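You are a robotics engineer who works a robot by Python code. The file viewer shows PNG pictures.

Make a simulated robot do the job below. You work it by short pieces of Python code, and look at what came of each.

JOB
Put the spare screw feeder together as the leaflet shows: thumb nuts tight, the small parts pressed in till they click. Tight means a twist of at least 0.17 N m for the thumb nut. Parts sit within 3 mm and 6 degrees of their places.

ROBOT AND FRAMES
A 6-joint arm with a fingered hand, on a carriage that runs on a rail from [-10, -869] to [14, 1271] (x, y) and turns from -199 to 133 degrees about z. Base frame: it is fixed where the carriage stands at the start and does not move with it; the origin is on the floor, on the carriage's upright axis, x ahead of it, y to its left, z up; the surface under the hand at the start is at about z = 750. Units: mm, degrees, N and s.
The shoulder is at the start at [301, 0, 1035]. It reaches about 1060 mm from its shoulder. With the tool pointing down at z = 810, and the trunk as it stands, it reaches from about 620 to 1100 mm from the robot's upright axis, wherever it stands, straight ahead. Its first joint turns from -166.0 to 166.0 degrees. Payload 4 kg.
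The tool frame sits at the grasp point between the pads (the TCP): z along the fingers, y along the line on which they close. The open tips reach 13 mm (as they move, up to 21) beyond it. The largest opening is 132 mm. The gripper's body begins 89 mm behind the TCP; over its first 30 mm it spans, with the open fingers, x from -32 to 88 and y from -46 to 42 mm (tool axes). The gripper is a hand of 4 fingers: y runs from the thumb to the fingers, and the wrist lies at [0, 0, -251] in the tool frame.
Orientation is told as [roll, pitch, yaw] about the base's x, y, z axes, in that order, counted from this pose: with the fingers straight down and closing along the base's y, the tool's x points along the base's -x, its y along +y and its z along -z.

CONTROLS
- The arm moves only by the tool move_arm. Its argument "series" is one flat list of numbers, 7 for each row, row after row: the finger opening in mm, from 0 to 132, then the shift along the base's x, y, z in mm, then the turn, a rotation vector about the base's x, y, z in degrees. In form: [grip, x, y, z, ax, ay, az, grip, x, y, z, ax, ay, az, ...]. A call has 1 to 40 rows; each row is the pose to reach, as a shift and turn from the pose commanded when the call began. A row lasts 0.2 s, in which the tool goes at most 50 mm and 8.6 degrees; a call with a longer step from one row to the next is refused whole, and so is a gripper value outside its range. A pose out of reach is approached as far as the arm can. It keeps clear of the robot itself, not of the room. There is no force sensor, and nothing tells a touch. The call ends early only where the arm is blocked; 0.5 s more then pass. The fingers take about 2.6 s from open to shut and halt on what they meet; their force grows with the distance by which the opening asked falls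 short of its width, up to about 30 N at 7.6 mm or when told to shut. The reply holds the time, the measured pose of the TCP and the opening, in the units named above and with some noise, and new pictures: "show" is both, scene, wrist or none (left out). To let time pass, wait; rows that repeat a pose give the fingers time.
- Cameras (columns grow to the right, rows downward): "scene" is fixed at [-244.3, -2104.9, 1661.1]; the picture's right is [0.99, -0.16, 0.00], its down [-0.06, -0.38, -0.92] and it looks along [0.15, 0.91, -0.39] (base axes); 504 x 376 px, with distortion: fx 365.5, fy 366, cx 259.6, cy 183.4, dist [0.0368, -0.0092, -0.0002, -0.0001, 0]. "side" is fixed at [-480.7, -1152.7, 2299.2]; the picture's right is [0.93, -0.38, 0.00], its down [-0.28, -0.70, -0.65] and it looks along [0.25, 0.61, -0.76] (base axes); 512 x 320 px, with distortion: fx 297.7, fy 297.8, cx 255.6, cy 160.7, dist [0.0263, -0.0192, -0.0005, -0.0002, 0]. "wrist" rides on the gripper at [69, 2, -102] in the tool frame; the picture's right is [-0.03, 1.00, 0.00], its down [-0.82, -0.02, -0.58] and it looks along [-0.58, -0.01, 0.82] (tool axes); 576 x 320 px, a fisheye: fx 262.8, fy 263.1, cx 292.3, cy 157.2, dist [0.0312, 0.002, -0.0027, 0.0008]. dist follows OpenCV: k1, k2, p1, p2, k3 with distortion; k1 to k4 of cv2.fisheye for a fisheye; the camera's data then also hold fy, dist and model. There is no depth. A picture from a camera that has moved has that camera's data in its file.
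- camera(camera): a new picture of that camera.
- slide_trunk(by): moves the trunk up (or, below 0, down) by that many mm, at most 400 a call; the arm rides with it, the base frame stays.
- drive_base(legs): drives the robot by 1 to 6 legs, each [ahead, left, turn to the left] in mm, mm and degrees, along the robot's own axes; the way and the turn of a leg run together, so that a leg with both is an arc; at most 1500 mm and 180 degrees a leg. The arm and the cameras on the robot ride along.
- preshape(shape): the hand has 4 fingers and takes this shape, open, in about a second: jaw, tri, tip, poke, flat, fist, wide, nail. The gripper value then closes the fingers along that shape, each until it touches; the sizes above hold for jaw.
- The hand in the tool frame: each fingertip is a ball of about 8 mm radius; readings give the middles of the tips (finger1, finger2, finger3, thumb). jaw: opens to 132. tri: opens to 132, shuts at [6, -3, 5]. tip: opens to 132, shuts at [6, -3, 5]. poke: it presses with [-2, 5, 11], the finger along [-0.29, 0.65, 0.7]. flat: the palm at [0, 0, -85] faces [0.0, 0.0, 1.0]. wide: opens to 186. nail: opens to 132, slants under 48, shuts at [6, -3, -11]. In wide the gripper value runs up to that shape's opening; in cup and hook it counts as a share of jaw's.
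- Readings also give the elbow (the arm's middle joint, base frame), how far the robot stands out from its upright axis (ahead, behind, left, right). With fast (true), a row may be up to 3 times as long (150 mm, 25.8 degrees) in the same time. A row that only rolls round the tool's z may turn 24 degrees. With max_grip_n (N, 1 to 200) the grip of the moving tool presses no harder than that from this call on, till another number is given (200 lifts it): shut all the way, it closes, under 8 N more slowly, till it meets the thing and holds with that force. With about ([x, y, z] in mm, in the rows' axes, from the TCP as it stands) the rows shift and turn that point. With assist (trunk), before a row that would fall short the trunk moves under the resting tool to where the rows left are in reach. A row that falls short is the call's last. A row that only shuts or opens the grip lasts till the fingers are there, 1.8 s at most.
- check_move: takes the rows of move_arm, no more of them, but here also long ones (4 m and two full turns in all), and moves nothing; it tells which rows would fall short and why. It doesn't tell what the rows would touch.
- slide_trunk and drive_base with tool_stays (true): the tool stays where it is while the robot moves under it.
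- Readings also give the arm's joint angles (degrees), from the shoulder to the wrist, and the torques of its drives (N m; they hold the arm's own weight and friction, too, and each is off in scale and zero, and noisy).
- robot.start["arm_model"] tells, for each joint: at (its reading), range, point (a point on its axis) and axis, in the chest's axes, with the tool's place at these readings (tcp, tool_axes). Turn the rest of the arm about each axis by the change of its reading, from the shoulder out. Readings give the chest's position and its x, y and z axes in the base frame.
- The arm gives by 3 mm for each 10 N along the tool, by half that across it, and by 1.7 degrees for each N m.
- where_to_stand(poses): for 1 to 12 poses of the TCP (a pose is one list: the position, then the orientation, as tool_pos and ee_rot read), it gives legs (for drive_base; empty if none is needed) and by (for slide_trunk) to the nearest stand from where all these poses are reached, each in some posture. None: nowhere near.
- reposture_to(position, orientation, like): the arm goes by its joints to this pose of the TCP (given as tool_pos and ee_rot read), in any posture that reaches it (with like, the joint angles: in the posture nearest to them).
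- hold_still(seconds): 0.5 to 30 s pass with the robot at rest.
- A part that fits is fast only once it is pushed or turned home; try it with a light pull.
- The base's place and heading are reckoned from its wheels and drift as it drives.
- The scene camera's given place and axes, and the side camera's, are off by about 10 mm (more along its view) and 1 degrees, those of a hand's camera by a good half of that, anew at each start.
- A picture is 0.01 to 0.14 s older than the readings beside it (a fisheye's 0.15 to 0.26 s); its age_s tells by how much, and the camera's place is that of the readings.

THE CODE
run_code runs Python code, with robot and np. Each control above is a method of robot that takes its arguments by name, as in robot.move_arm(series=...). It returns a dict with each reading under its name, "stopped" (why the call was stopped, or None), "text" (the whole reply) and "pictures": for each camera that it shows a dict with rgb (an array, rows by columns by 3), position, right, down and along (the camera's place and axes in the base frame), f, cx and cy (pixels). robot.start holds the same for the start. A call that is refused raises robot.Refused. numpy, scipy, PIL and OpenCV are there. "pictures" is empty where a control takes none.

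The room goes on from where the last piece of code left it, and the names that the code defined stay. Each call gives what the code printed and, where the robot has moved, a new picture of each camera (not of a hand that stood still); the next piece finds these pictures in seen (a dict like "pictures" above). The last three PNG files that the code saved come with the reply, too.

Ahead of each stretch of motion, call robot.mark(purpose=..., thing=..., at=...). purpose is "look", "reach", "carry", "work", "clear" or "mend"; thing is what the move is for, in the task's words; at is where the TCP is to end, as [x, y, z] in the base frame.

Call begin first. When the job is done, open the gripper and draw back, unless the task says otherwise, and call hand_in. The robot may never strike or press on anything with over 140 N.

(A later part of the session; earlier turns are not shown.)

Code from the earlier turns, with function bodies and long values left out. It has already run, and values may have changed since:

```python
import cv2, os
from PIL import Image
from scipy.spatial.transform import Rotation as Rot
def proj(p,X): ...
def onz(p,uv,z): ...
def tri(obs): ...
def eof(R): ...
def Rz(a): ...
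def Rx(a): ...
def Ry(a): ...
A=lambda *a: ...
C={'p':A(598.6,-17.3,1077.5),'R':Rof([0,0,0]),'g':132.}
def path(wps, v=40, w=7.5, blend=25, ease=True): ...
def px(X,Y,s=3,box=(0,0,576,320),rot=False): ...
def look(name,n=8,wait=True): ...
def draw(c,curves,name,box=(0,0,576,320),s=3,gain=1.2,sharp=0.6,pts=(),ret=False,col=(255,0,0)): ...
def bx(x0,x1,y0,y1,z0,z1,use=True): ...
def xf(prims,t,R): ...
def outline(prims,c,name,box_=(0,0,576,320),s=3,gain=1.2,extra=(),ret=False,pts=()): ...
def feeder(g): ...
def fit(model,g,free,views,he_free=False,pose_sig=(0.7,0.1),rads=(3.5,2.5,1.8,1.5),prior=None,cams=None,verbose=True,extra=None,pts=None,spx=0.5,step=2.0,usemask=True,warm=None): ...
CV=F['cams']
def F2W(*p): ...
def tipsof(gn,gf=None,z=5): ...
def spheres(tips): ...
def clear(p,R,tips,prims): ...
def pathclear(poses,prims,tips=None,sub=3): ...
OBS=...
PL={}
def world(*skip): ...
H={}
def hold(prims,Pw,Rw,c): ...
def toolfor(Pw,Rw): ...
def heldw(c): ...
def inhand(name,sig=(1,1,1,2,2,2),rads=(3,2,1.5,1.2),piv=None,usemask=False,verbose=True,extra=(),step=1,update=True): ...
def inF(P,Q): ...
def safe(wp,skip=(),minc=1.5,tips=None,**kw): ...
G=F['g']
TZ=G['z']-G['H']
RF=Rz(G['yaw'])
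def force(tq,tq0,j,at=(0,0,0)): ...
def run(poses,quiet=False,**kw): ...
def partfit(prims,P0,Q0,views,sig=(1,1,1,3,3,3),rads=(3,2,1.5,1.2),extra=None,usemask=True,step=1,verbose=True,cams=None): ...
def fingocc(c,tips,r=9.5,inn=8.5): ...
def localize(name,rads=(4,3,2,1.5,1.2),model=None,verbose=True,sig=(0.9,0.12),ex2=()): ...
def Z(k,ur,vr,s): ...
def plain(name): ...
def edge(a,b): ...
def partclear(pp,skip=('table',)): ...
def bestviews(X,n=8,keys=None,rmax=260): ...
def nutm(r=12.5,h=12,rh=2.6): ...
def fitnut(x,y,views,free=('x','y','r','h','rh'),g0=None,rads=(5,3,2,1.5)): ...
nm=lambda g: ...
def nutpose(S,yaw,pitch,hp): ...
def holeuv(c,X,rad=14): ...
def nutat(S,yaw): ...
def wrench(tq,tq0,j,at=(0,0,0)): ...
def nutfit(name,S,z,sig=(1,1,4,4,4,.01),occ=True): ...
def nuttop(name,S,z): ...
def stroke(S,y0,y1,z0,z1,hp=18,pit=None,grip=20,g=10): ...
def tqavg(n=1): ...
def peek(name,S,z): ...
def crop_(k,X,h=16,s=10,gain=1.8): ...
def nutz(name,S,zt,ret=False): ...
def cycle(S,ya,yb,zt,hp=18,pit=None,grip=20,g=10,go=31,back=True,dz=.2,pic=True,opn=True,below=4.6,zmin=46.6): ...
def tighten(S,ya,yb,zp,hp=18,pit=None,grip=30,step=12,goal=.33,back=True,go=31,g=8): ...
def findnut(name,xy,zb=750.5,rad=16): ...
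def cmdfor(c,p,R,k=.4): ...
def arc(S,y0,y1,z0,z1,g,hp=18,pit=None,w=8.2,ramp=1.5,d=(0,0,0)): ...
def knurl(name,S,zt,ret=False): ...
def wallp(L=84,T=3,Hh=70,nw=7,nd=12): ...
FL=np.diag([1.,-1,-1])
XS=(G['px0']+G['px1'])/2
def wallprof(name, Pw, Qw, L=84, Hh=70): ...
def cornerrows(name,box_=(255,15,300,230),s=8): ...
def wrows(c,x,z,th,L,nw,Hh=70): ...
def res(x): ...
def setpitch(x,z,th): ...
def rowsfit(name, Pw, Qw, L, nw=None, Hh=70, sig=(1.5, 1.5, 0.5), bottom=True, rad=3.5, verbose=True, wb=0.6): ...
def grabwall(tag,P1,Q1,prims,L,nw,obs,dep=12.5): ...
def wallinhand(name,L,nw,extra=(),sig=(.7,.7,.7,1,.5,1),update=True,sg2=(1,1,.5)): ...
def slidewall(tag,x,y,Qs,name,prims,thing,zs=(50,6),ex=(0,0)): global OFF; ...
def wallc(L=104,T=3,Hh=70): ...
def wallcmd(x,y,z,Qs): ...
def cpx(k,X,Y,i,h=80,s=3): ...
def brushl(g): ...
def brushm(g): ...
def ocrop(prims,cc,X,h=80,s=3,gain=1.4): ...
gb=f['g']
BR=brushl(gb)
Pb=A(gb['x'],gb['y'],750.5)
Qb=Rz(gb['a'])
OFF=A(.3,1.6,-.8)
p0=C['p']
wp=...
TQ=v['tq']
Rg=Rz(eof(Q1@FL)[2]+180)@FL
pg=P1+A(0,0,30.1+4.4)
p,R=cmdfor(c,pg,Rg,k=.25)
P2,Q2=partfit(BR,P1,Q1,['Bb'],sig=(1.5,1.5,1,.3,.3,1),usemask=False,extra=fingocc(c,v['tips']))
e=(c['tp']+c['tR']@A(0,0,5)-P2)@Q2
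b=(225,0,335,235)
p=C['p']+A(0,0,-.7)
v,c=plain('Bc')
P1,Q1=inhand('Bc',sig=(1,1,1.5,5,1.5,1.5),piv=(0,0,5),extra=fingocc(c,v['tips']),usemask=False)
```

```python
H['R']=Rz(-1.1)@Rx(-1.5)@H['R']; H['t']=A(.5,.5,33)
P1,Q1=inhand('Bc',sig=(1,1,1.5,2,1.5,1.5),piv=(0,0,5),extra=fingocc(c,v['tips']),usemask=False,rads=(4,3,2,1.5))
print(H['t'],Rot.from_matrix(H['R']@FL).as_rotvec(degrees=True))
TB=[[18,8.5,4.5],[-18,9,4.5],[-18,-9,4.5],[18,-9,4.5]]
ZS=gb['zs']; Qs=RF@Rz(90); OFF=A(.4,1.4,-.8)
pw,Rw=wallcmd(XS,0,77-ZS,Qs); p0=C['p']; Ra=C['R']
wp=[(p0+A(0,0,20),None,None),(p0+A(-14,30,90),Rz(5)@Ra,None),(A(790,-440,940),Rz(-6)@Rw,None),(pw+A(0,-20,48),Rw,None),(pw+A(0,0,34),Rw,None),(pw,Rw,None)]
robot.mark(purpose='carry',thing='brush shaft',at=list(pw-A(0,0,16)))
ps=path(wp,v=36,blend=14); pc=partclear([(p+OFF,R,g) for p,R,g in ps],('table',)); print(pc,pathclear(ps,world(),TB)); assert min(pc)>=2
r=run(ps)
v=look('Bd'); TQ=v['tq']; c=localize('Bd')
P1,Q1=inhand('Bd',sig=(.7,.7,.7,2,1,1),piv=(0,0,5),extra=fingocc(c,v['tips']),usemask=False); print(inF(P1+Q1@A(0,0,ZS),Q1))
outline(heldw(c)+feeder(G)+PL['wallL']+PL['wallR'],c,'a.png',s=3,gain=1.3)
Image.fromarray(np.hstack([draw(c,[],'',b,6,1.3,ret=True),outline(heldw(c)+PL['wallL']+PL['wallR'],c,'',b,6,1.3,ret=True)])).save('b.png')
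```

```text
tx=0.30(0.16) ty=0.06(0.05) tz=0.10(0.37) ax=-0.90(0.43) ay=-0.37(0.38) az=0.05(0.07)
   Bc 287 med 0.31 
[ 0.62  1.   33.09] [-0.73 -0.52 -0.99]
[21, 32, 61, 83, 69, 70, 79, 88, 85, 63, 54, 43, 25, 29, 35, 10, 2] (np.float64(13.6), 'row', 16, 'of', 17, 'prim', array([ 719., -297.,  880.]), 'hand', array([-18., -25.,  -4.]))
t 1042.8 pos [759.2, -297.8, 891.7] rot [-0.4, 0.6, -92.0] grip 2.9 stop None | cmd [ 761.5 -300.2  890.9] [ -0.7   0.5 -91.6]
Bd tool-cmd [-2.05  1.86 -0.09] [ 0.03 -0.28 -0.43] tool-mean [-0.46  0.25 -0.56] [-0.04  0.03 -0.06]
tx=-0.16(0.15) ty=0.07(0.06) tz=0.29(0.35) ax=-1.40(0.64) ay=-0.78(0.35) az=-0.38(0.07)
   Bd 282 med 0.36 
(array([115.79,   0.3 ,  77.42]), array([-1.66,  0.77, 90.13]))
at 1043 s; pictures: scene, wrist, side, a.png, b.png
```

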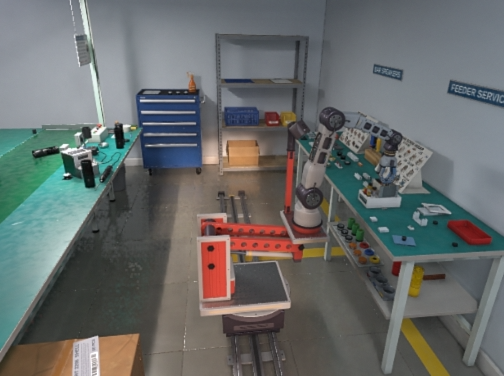

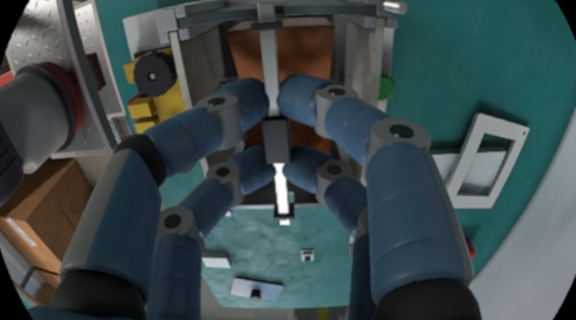

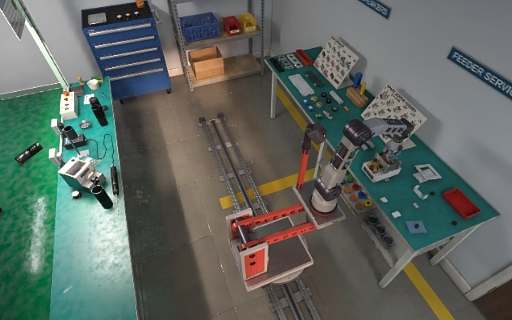

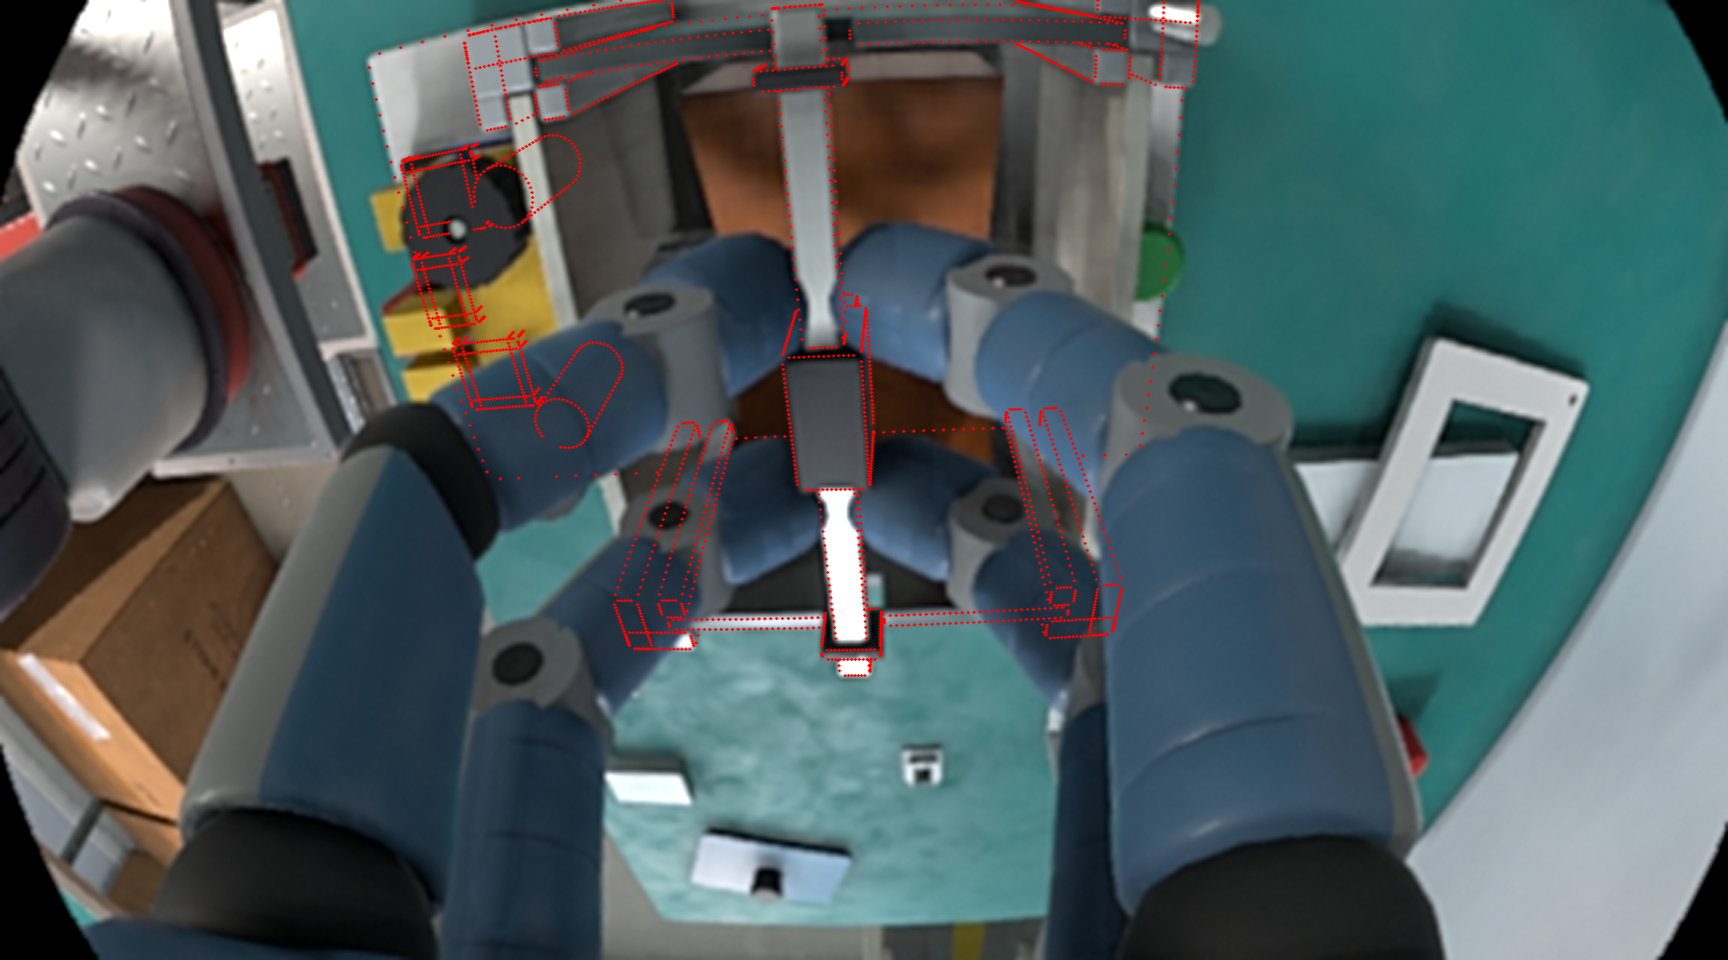

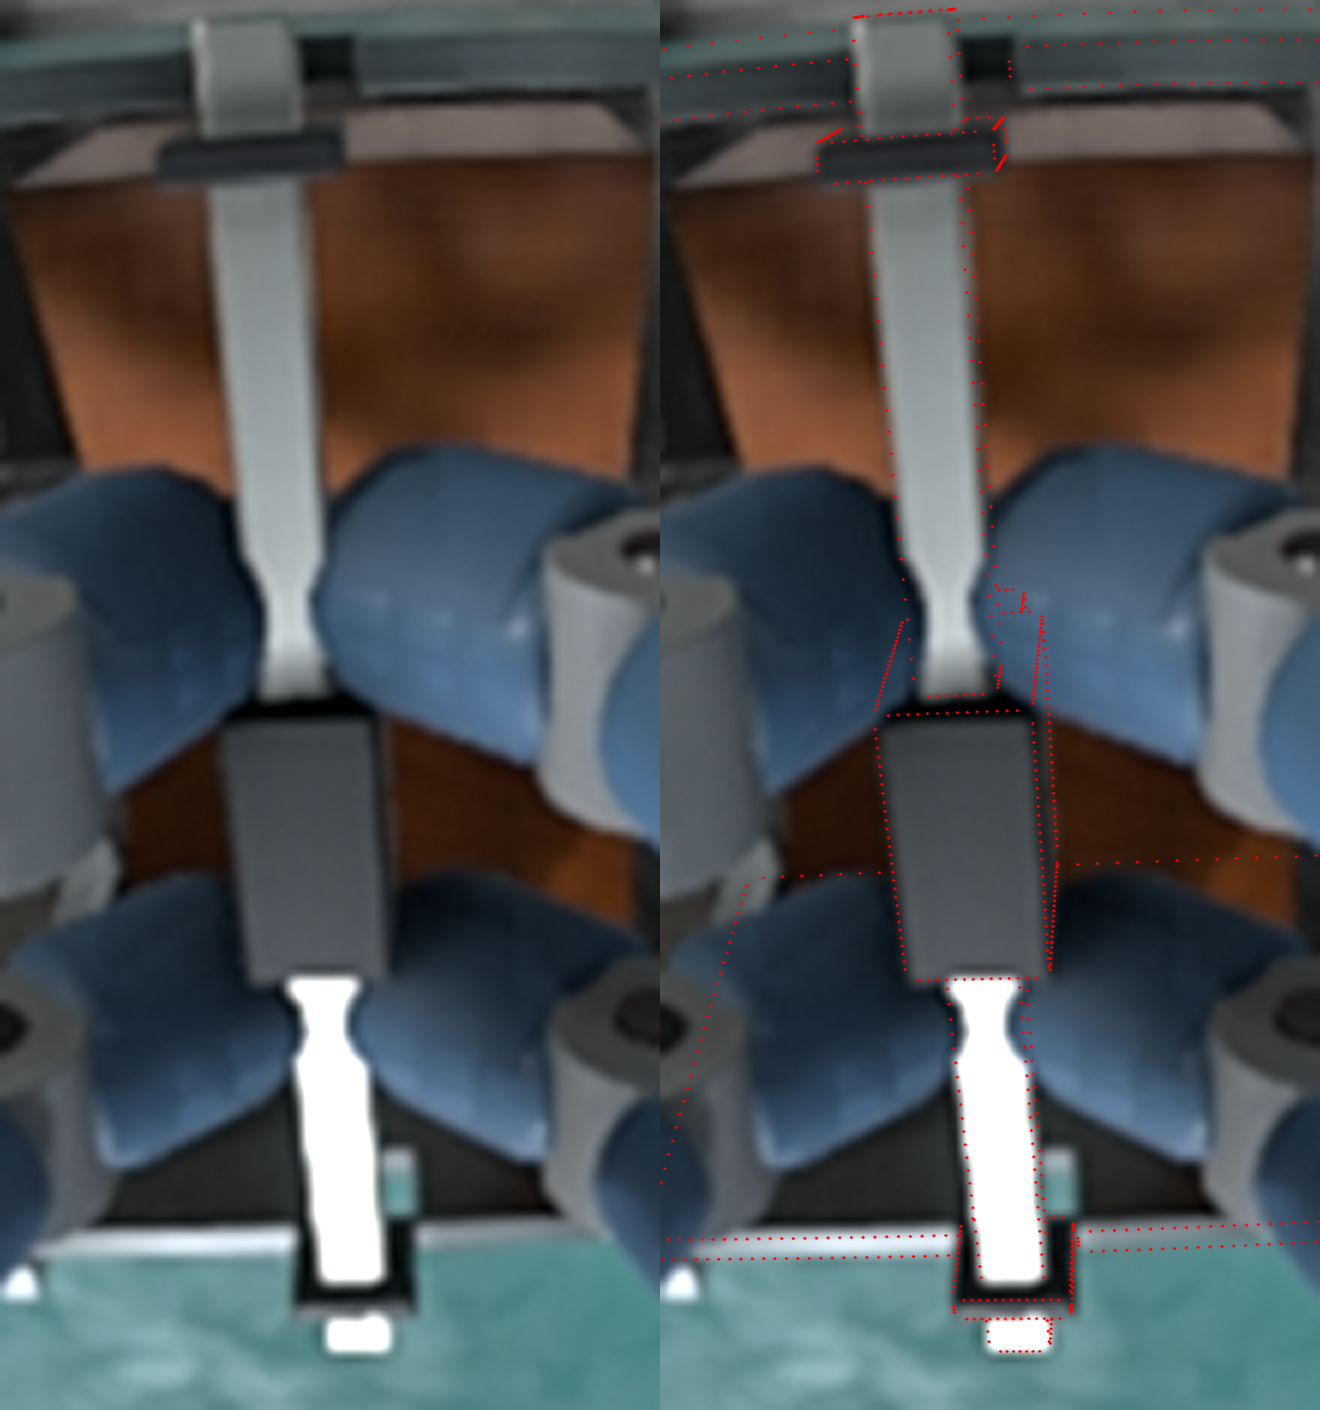

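```python
p,R=cmdfor(c,*toolfor(F2W(XS+.1,0,69.3-ZS),Qs),k=.3); print(p-C['p'],eof(R))
r=run([(p+A(0,0,z),R,0) for z in(7,4.5,2,0)],quiet=True)
v=look('Be'); c=localize('Be'); f=force(v['tq'],TQ,v['j'],(0,0,0))
P1,Q1=inhand('Be',sig=(.7,.7,.7,2,1,1),piv=(0,0,5),extra=fingocc(c,v['tips'])+PL['wallL']+PL['wallR'],usemask=False,update=False); print(inF(P1+Q1@A(0,0,ZS),Q1),f)
Image.fromarray(np.vstack([np.hstack([draw(c,[],'',b_,12,1.5,ret=True),outline(xf(BR,P1,Q1)+PL['wallL']+PL['wallR'],c,'',b_,12,1.5,ret=True)]) for b_ in((240,0,305,40),(250,185,315,235))])).save('b.png')
```

```text
[ 0.9  -0.05 -7.62] [ -2.41   1.26 -91.79]
Be tool-cmd [-0.49  1.23 -1.17] [ 0.03 -0.14 -0.3 ] tool-mean [-0.67  0.08 -0.5 ] [ 0.02  0.04 -0.06]
tx=-0.15(0.15) ty=-0.03(0.06) tz=0.27(0.34) ax=0.11(0.61) ay=-0.24(0.36) az=0.06(0.08)
   Be 261 med 0.31 
(array([118.1 ,  -0.45,  68.44]), array([ 0.25,  0.23, 90.08])) [ 0.4  -0.08 -0.64]
at 1045 s; pictures: scene, wrist, side, b.png
```

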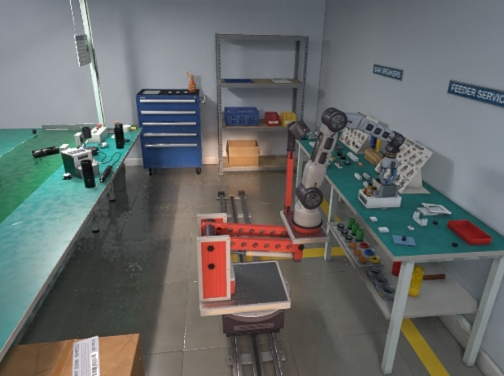

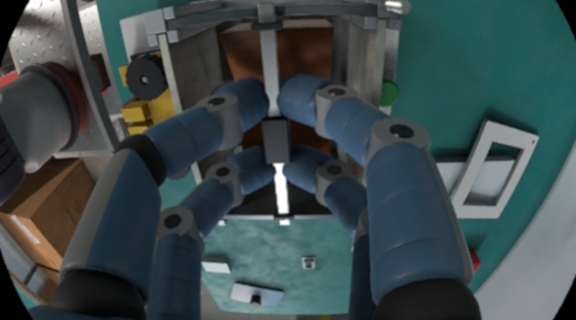

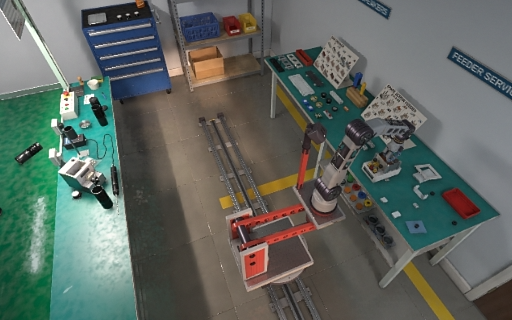

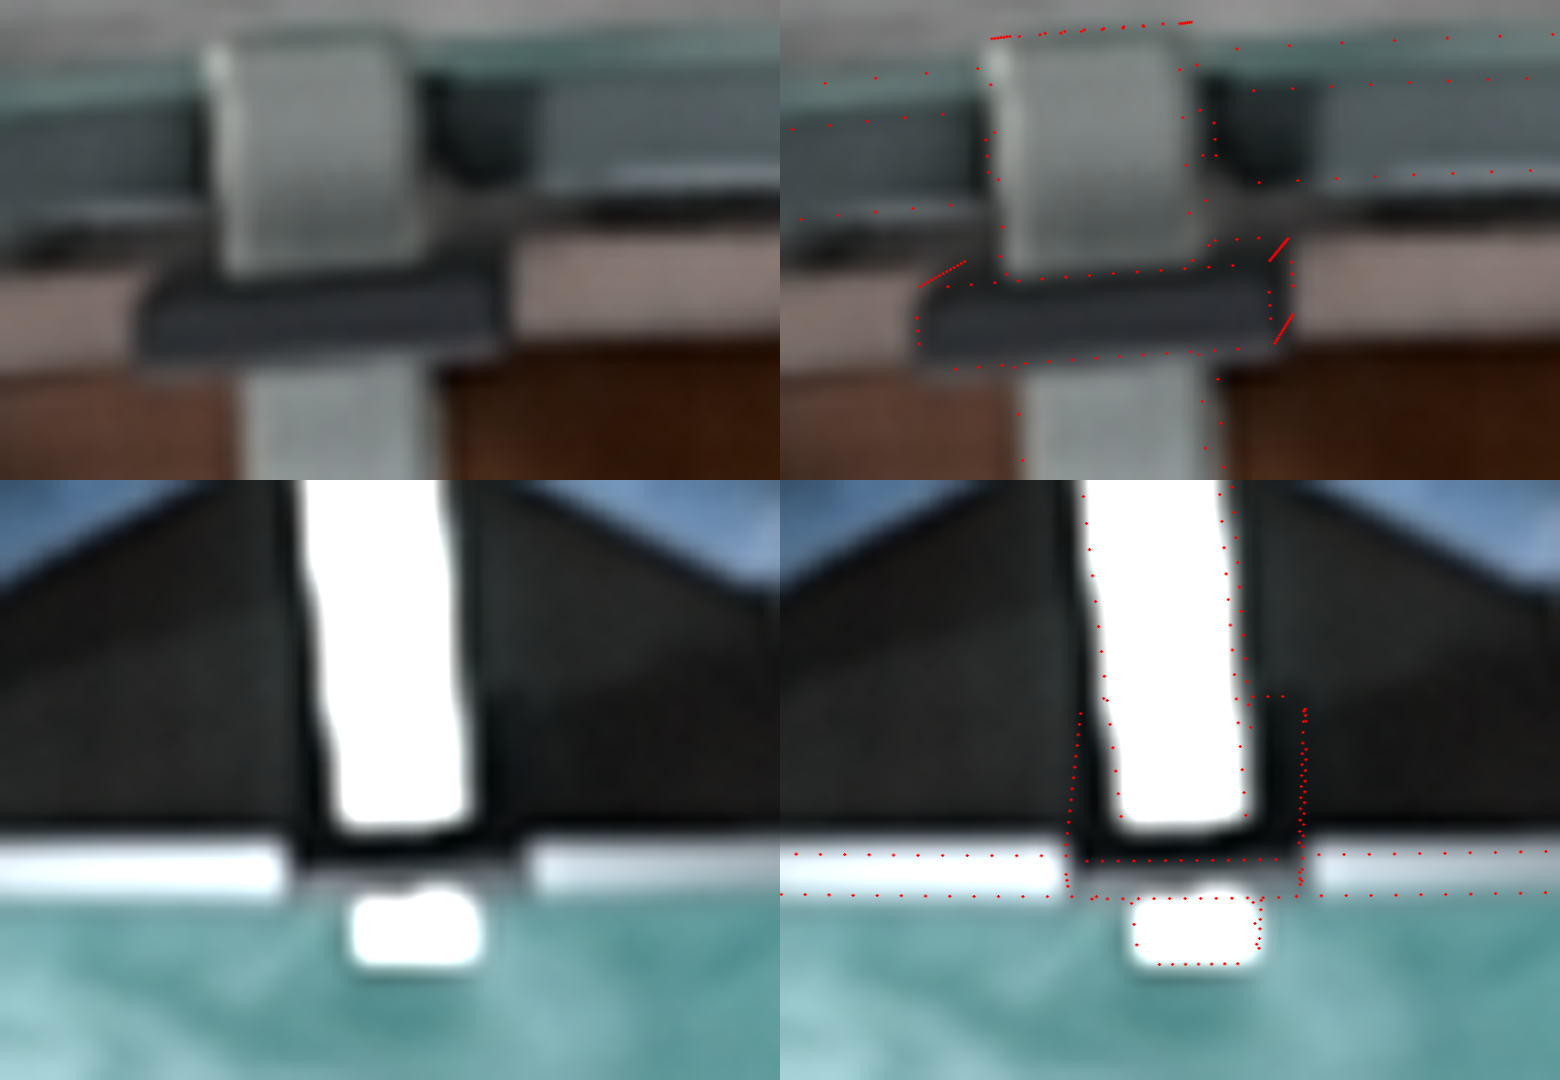

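```python
p=C['p']+RF@A(-.1,.3,0); R=C['R']
r=run([(p+A(0,0,z),R,0) for z in(-2.5,-6,-8.6)],quiet=True)
v=look('Bf',wait=False); c=localize('Bf'); f=force(v['tq'],TQ,v['j'],(0,0,0))
P1,Q1=inhand('Bf',sig=(.7,.7,.7,2,1,1),piv=(0,0,5),extra=fingocc(c,v['tips'])+PL['wallL']+PL['wallR'],usemask=False,update=False); fz=inF(P1+Q1@A(0,0,ZS),Q1); print(fz,f)
assert fz[0][2]<62.5
robot.mark(purpose='clear',thing='brush shaft',at=list(p+A(0,0,45)))
r=run([(C['p'],R,12)],quiet=True); H.clear()
v=look('Bg'); c=localize('Bg')
P1,Q1=partfit(BR,P1,Q1,['Bg'],sig=(1,1,1.5,3,3,1),usemask=False,extra=fingocc(c,v['tips'])+PL['wallL']+PL['wallR']); print(inF(P1+Q1@A(0,0,ZS),Q1))
PL['brush']=xf(BR,P1,Q1)
Image.fromarray(np.hstack([draw(c,[],'',b,6,1.3,ret=True),outline(PL['brush']+PL['wallL']+PL['wallR'],c,'',b,6,1.3,ret=True)])).save('b.png')
```

```text
Bf tool-cmd [0.53 1.73 0.1 ] [ 0.04 -0.16 -0.32] tool-mean [-0.41  0.03 -0.02] [-0.    0.05 -0.04]
tx=-0.05(0.14) ty=-0.12(0.06) tz=0.09(0.33) ax=-0.89(0.54) ay=-0.84(0.36) az=0.10(0.09)
   Bf 252 med 0.34 
(array([118.91,   0.48,  61.3 ]), array([-0.76,  0.84, 90.03])) [ 0.71 -0.4   1.5 ]
Bg tool-cmd [ 0.    1.84 -0.68] [ 0.03 -0.17 -0.31] tool-mean [-0.87 -0.14 -0.26] [-0.01  0.05 -0.03]
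tx=0.14(0.26) ty=0.15(0.26) tz=0.28(0.31) ax=0.29(0.33) ay=-1.36(0.47) az=0.29(0.08)
   Bg 308 med 0.3 
(array([118.33,   0.46,  61.56]), array([-2.11,  0.54, 90.3 ]))
at 1048 s; pictures: scene, wrist, side, b.png
```

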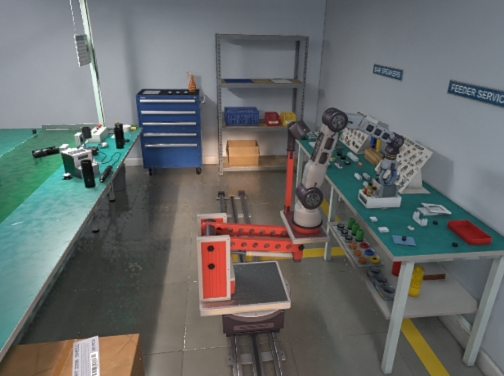

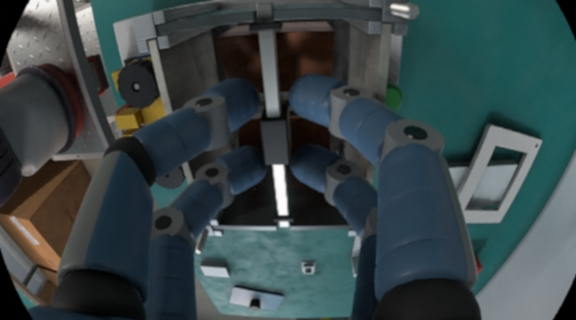

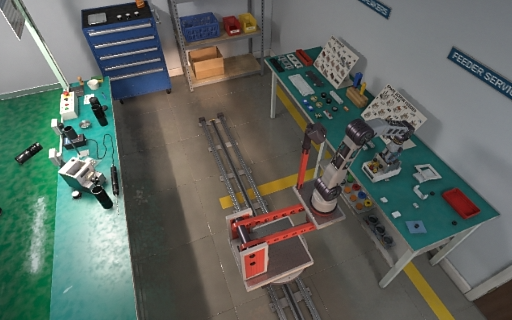

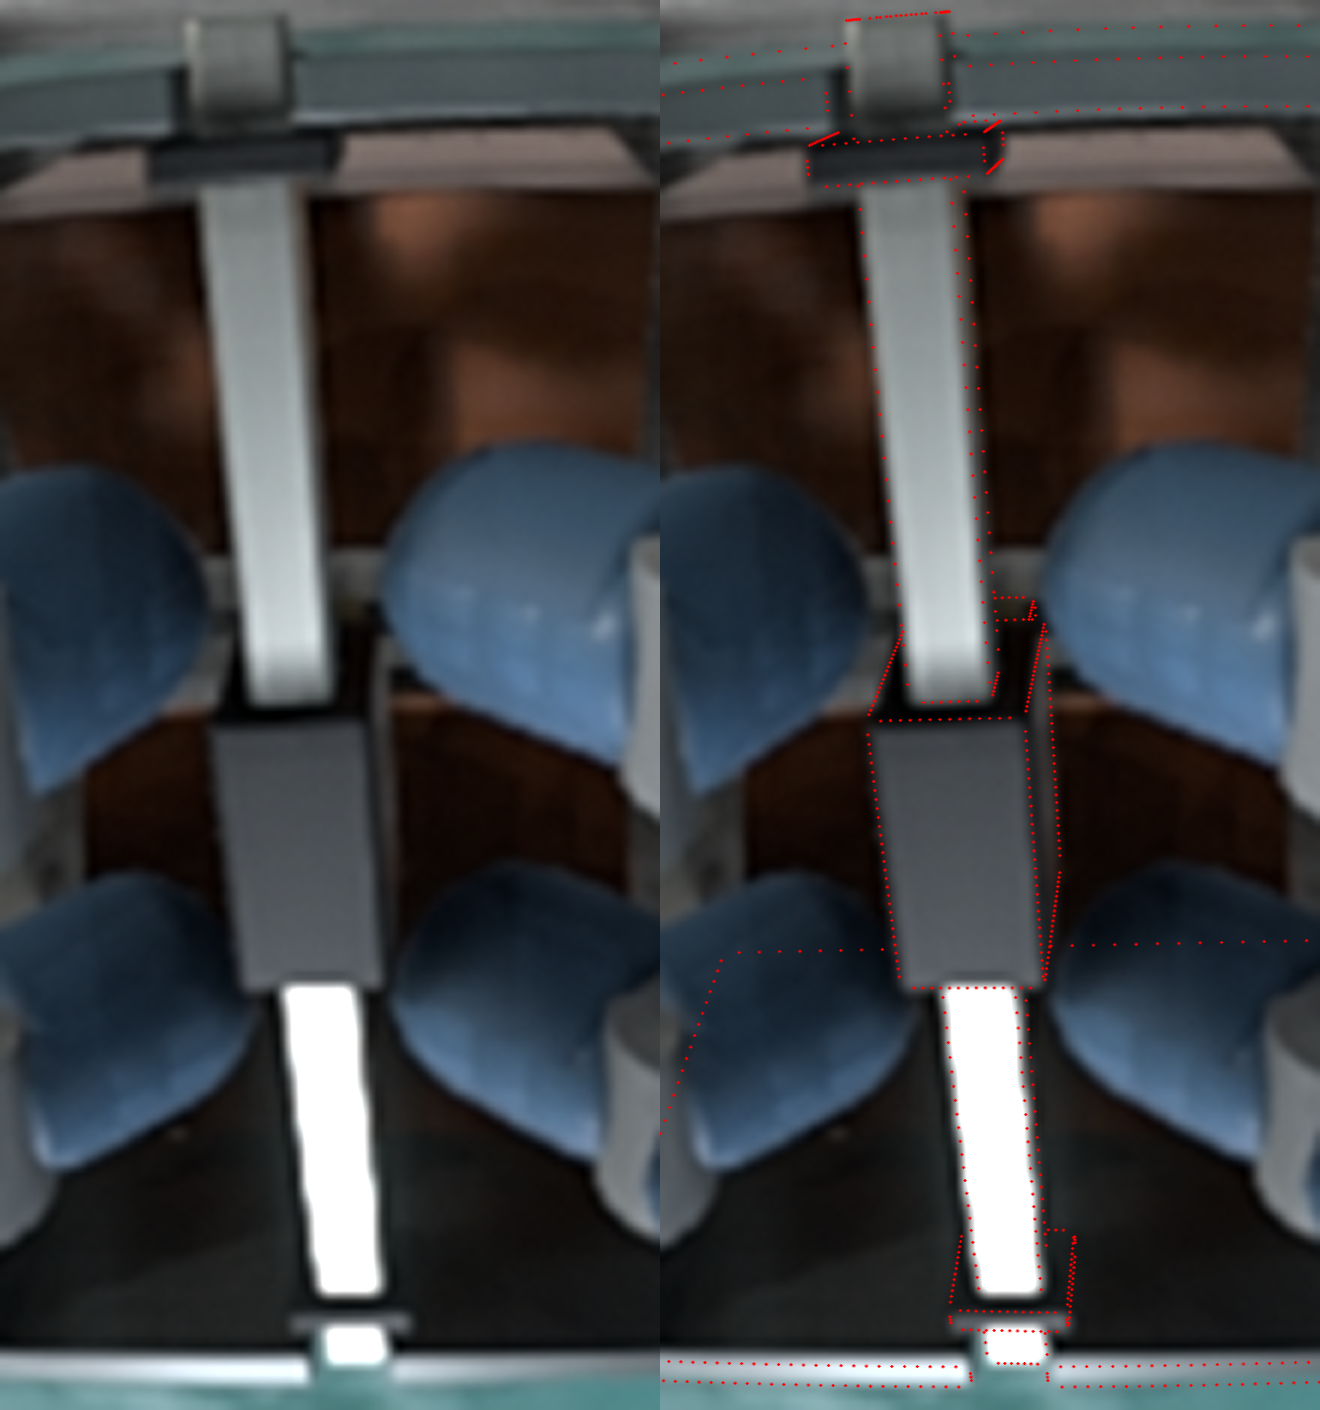

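```python
Xf=A(1000,-432,772); bv=bestviews(Xf,40,rmax=285); print(bv)
ks=['Ub','Qd','Qi','Ci','Cd','Bg','Nd','K24']
ims=[crop_(k,Xf,h=80,s=3,gain=1.1) for k in ks]
Image.fromarray(np.vstack([np.hstack(ims[:4]),np.hstack(ims[4:])])).save('a.png')
```

```text
[(208, 'Ua'), (268, 'Y2c'), (270, 'Y2b'), (290, 'Y2a'), (322, 'Gf'), (327, 'Ge'), (328, 'Gg'), (334, 'Gh'), (335, 'Ci'), (336, 'Ch'), (338, 'Cg'), (349, 'Gd'), (360, 'Bf'), (360, 'Bg'), (362, 'Wm'), (365, 'Be'), (366, 'Wl'), (374, 'Bd'), (375, 'Qh'), (375, 'Qi'), (377, 'Wk'), (378, 'Cf'), (379, 'Ce'), (379, 'Qg'), (386, 'Cd'), (391, 'Di'), (393, 'Dh'), (396, 'Dg'), (397, 'K33'), (397, 'Wn'), (398, 'K24'), (398, 'K27'), (398, 'K30'), (399, 'K18'), (399, 'K20'), (399, 'K22'), (399, 'Oh'), (400, 'Og'), (400, 'Oj'), (401, 'Oi')]
at 1048 s; pictures: a.png
```

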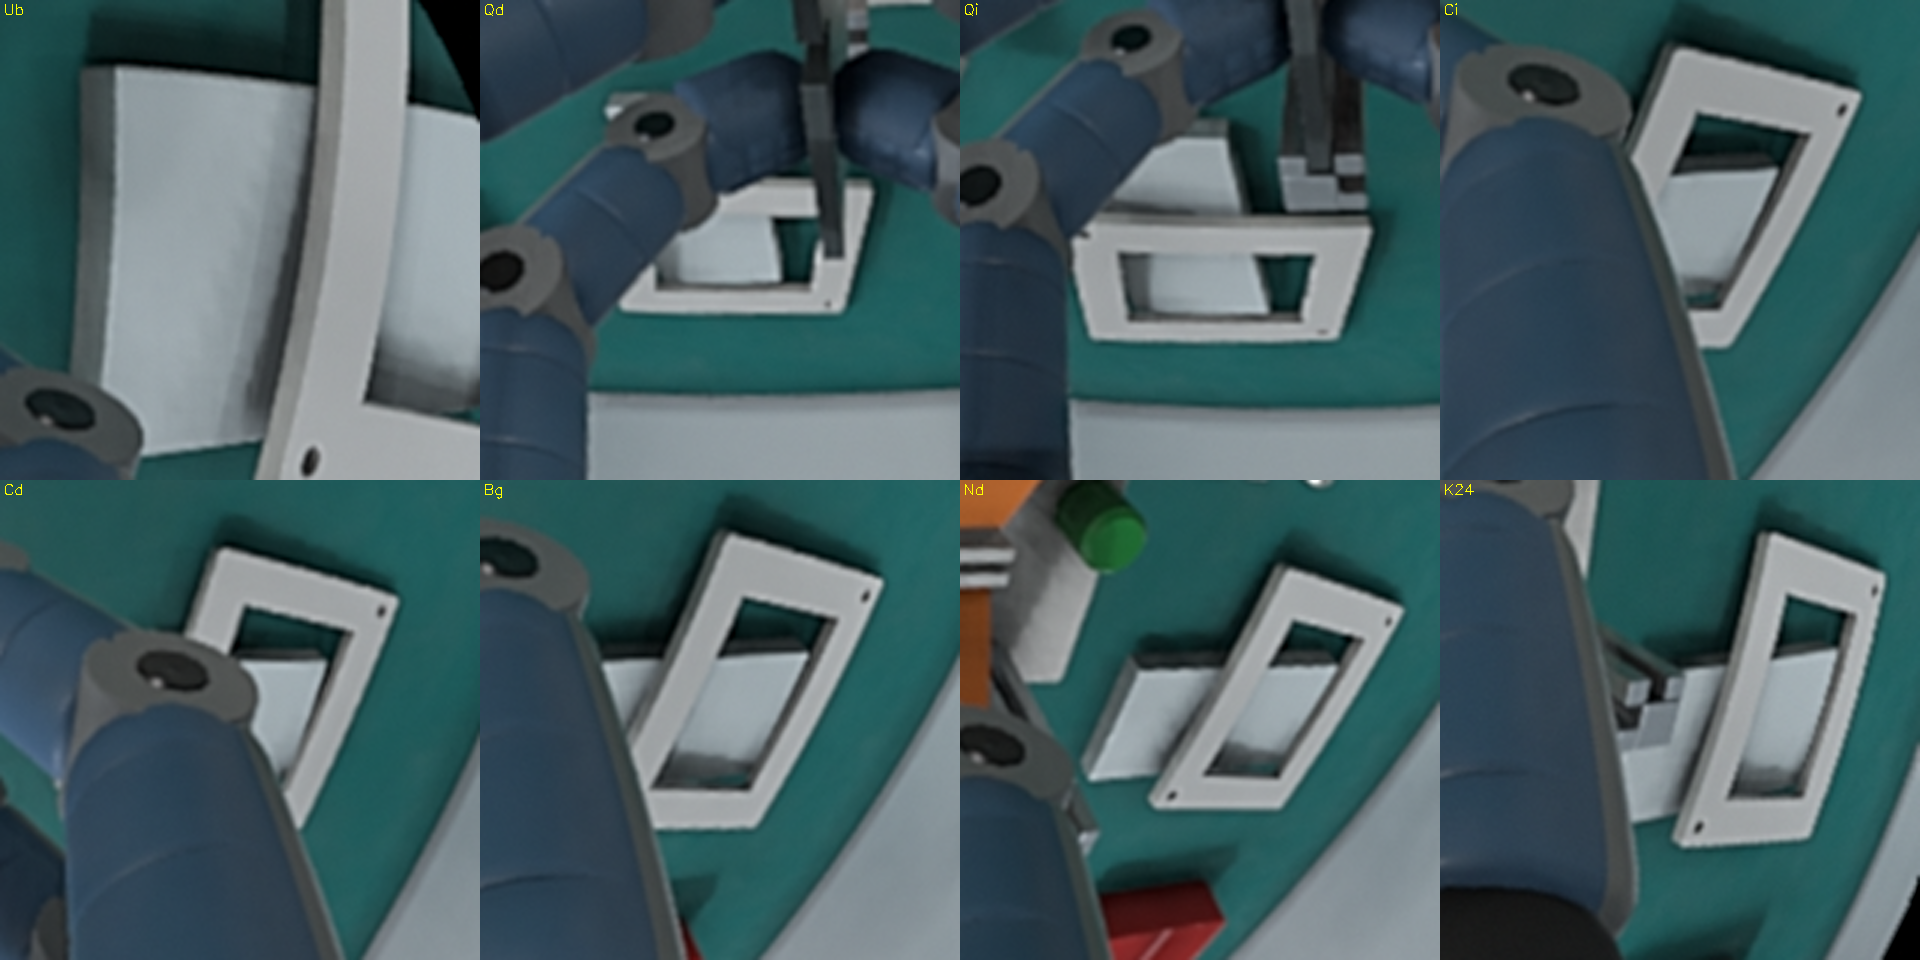

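```python
def cpx(k,X,Y,i,Xc,h=80,s=3):
    cc=CV[k]; u,w=np.round(proj(cc,Xc)).astype(int); u=int(np.clip(u,h,576-h)); w=int(np.clip(w,h,320-h))
    return px(X-480*(i%4),Y-480*(i//4),s,(u-h,w-h,0,0))
T=lambda o:tri([(CV[k],cpx(k,X,Y,ks.index(k),Xf)) for k,X,Y in o])
pts={'h+':[('Qd',828,303),('Qi',1322,332),('Ci',1842,110),('Cd',381,611),('Bg',865,596),('Nd',1388,622),('K24',1875,591)],
'h-':[('Ub',311,461),('Qi',1085,235),('Nd',1173,796),('K24',1698,827)],
'c++':[('Qd',845,313),('Qi',1340,340),('Ci',1862,95),('Cd',400,598),('Bg',883,580),('Nd',1404,608),('K24',1886,576)],
'c-+':[('Qd',873,182),('Qi',1372,226),('Ci',1678,48),('Cd',224,548),('Bg',732,533),('Nd',1287,567),('K24',1772,533)],
'c+-':[('Qd',620,311),('Qi',1091,338),('Ci',1728,346),('Bg',757,828),('Nd',1282,808),('K24',1810,838)],
'i++':[('Qd',812,291),('Qi',1303,320),('Ci',1813,134),('Cd',353,632),('Bg',839,620),('Nd',1364,640),('K24',1856,616)],
'i--':[('Ub',364,402),('Qi',1117,253),('Bg',648,788),('Nd',1204,775),('K24',1728,798)]}
TP={}
for n_,o in pts.items(): X,e=T(o); TP[n_]=X; print(n_,X,np.abs(e).max())
```

```text
h+ [1076.26 -382.9   756.22] 1.1
h- [ 957.25 -472.6   779.15] 1.1
c++ [1084.16 -374.54  756.97] 0.9
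c-+ [ 977.49 -351.48  760.09] 2.2
c+- [1059.82 -505.46  772.32] 0.9
i++ [1059.49 -391.83  759.56] 0.9
i-- [ 973.54 -463.03  776.21] 0.9
at 1048 s; pictures: none, as the robot has not moved
```

```python
def framel(g):
    a,b,ia,ib,t=g['a_']/2,g['b_']/2,g['ia']/2,g['ib']/2,g['t']
    P=[bx(-a,-ia,-b,b,0,t,False),bx(ia,a,-b,b,0,t,False),bx(-ia,ia,ib,b,0,t,False),bx(-ia,ia,-b,-ib,0,t,False)]
    for (u,w) in((a,b),(ia,ib)):
        cs=[(u,w),(-u,w),(-u,-w),(u,-w)]
        for i in range(4):
            p,q=cs[i],cs[(i+1)%4]; P+=[edge((*p,z),(*q,z)) for z in(0,t)]+[edge((*p,0),(*p,t))]
    P+=[('c',A(s*g['hx'],s*g['hy'],t+.1),A(g['hr'],g['hr'],.11),np.eye(3),'top') for s in(-1,1)]
    return P
fpose=lambda g:(A(g['x'],g['y'],g['z']),Rz(g['yaw'])@Ry(g['pi'])@Rx(g['ro']))
def framem(g): return xf(framel(g),*fpose(g))+xf([bx(-g['kl']/2,g['kl']/2,-g['kw']/2,g['kw']/2,0,g['kh'])],A(g['kx'],g['ky'],TZ+.3),Rz(g['ka']))
ex=TP['c++']-TP['c-+']; ey=TP['c++']-TP['c+-']; ex/=np.linalg.norm(ex); ey-=ex*(ex@ey); ey/=np.linalg.norm(ey); ez=np.cross(ex,ey)
e_=Rot.from_matrix(np.stack([ex,ey,ez],1)).as_euler('xyz',degrees=True); cen=(TP['h+']+TP['h-'])/2-ez*6; print(e_,cen)
gf=dict(x=cen[0],y=cen[1],z=cen[2],yaw=e_[2],pi=e_[1],ro=e_[0],a_=109,b_=132,ia=69,ib=88,t=6,hx=47.65,hy=57.8,hr=3,kx=982,ky=-440,ka=0,kl=130,kw=74,kh=13)
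print(T([('Ub',118,68),('Nd',1137,670),('Qi',1227,137)]),T([('Ci',1778,167),('Cd',329,660),('Bg',810,652),('Nd',1340,664)]),onz(CV['Nd'],cpx('Nd',1094,779,6,Xf),763))
vs=['Ua','Ub','Qd','Qi','Ci','Cd','Bg','Nd','K24','Og','Gd','Wm']
f=fit(lambda g:xf(framel(g),*fpose(g)),gf,['x','y','z','yaw','pi','ro','a_','b_','ia','ib','t'],vs,rads=(4,3,2,1.5),pose_sig=(.8,.1),step=2,verbose=False); gf=f['g']; CF=f['cams']; print({k:round(float(x),1) for k,x in gf.items()})
ims=[ocrop(framem(gf),CF[k],Xf,gain=1.1) for k in ks]
Image.fromarray(np.vstack([np.hstack(ims[:4]),np.hstack(ims[4:])])).save('a.png')
```

```text
[ -6.63   1.64 -12.2 ] [1016.44 -428.39  761.73]
(array([ 916.56, -405.47,  761.53]), [array([-2.8,  0.4]), array([0.9, 0. ]), array([-0.1,  0.3])]) (array([1046.06, -405.12,  762.61]), [array([0.6, 0.2]), array([-0.5,  0.3]), array([ 0.1, -0.4]), array([-0.1, -0.1])]) [ 917.78 -473.8   763.  ]
{'x': 1017.3, 'y': -427.8, 'z': 761.3, 'yaw': -12.5, 'pi': 3.2, 'ro': -7.5, 'a_': 113.4, 'b_': 133.5, 'ia': 68.6, 'ib': 89.9, 't': 5.7, 'hx': 47.6, 'hy': 57.8, 'hr': 3.0, 'kx': 982.0, 'ky': -440.0, 'ka': 0.0, 'kl': 130.0, 'kw': 74.0, 'kh': 13.0}
at 1048 s; pictures: a.png
```

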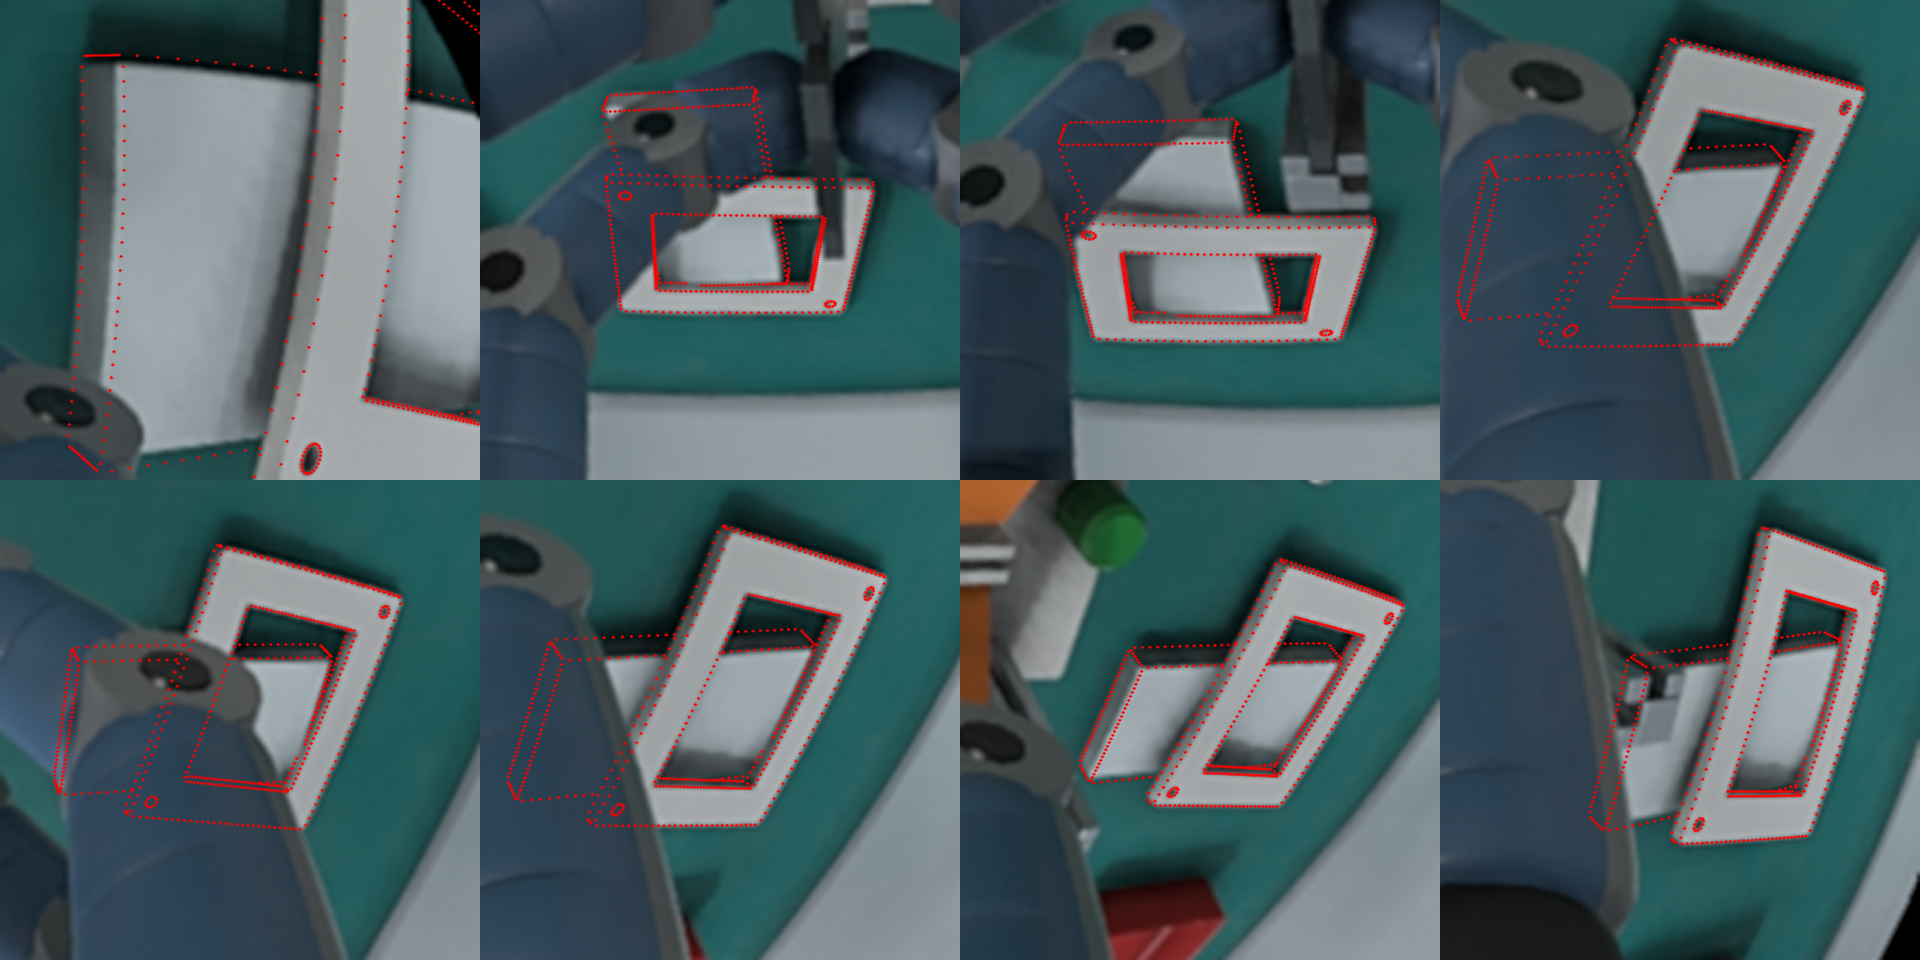

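```python
import inspect
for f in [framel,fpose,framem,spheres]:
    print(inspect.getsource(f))
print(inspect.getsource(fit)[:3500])
print([ (k,np.round(c,0),np.round(h,0)) for k,c,h,Q,u in OBS['blocks']])
print(type(Z), getattr(Z,'shape',None))
P_,Q_=fpose(gf)
ims=[ocrop(framem(gf),CF[k],P_,h=80,s=3,gain=1.1) for k in list(CF)[:12]]
for i,k in enumerate(list(CF)[:12]): cv2.putText(ims[i],k,(3,14),0,.5,(255,255,0),1)
Image.fromarray(np.vstack([np.hstack(ims[:4]),np.hstack(ims[4:8]),np.hstack(ims[8:12])])).save('a.png')
```

```text
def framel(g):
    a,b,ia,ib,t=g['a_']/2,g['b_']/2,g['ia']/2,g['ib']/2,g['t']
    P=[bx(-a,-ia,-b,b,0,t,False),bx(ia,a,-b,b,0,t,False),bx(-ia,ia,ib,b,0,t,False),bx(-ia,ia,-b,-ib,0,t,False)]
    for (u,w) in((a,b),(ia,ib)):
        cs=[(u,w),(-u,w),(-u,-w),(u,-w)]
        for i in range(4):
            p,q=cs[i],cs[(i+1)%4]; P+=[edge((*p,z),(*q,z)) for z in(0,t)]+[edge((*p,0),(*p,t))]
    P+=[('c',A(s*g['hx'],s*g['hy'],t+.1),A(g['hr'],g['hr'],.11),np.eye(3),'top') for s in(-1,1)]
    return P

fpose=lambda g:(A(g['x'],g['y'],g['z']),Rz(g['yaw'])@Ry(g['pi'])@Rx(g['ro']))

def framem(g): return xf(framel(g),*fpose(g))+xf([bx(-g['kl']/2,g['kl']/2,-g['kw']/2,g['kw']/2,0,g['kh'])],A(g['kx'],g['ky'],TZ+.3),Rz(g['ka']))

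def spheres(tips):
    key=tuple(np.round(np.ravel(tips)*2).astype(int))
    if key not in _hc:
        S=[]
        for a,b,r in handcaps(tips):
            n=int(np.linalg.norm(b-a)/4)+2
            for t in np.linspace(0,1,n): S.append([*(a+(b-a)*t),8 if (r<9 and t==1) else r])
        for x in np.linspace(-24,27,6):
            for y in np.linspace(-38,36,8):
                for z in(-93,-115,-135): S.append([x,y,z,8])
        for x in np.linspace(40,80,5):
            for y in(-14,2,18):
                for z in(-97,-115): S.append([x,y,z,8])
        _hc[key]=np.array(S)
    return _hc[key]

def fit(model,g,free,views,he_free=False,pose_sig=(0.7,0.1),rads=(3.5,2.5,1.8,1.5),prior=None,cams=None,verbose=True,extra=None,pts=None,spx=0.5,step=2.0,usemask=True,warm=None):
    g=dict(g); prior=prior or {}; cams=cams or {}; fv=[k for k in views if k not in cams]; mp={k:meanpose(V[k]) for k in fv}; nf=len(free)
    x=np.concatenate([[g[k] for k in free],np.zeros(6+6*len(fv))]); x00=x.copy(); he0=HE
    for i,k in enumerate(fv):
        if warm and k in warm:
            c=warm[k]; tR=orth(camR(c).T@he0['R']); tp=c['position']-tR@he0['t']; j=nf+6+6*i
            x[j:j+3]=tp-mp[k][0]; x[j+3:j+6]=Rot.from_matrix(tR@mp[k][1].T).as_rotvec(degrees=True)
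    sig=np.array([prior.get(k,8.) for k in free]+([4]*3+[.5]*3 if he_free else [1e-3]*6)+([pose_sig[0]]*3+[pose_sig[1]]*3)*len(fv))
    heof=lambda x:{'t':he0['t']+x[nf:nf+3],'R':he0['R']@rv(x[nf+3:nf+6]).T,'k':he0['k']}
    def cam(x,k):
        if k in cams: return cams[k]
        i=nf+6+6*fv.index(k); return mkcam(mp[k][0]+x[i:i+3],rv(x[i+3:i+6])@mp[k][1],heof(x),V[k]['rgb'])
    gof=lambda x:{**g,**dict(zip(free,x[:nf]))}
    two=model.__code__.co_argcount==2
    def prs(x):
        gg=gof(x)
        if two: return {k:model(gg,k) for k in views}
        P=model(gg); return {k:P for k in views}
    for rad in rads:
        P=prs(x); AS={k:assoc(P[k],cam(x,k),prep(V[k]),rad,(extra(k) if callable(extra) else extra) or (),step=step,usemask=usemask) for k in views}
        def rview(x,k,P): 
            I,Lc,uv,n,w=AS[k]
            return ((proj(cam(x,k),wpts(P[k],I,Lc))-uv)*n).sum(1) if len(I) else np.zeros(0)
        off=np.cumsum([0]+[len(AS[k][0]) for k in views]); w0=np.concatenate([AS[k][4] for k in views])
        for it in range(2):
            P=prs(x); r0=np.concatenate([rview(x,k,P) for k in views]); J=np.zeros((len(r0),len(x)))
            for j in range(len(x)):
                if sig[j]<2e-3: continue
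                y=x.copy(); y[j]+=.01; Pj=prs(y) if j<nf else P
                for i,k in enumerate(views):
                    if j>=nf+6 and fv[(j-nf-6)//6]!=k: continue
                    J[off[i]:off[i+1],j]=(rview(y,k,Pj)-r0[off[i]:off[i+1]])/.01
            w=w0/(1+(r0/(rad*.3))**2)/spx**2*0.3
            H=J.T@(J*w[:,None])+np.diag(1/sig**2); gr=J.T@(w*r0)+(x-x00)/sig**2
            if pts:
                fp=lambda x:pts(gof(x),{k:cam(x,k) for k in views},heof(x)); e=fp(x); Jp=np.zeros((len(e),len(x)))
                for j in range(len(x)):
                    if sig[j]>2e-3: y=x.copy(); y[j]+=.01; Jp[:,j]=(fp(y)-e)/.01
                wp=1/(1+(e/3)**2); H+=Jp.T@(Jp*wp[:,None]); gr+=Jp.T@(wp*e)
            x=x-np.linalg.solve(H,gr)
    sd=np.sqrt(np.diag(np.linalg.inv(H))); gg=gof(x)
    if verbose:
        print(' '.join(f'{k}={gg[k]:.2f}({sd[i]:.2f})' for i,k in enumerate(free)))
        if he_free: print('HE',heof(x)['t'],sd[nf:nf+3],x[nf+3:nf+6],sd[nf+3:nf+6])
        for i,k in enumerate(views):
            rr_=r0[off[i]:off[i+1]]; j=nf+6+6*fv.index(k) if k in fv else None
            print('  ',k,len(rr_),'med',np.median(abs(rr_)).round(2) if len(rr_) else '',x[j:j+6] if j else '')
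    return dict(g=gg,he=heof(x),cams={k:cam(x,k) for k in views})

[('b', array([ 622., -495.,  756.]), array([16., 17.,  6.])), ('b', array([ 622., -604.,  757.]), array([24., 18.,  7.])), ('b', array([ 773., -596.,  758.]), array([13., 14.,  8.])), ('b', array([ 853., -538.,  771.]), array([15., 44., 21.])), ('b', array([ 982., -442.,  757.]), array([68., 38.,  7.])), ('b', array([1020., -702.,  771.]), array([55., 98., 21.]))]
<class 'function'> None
at 1048 s; pictures: a.png
```

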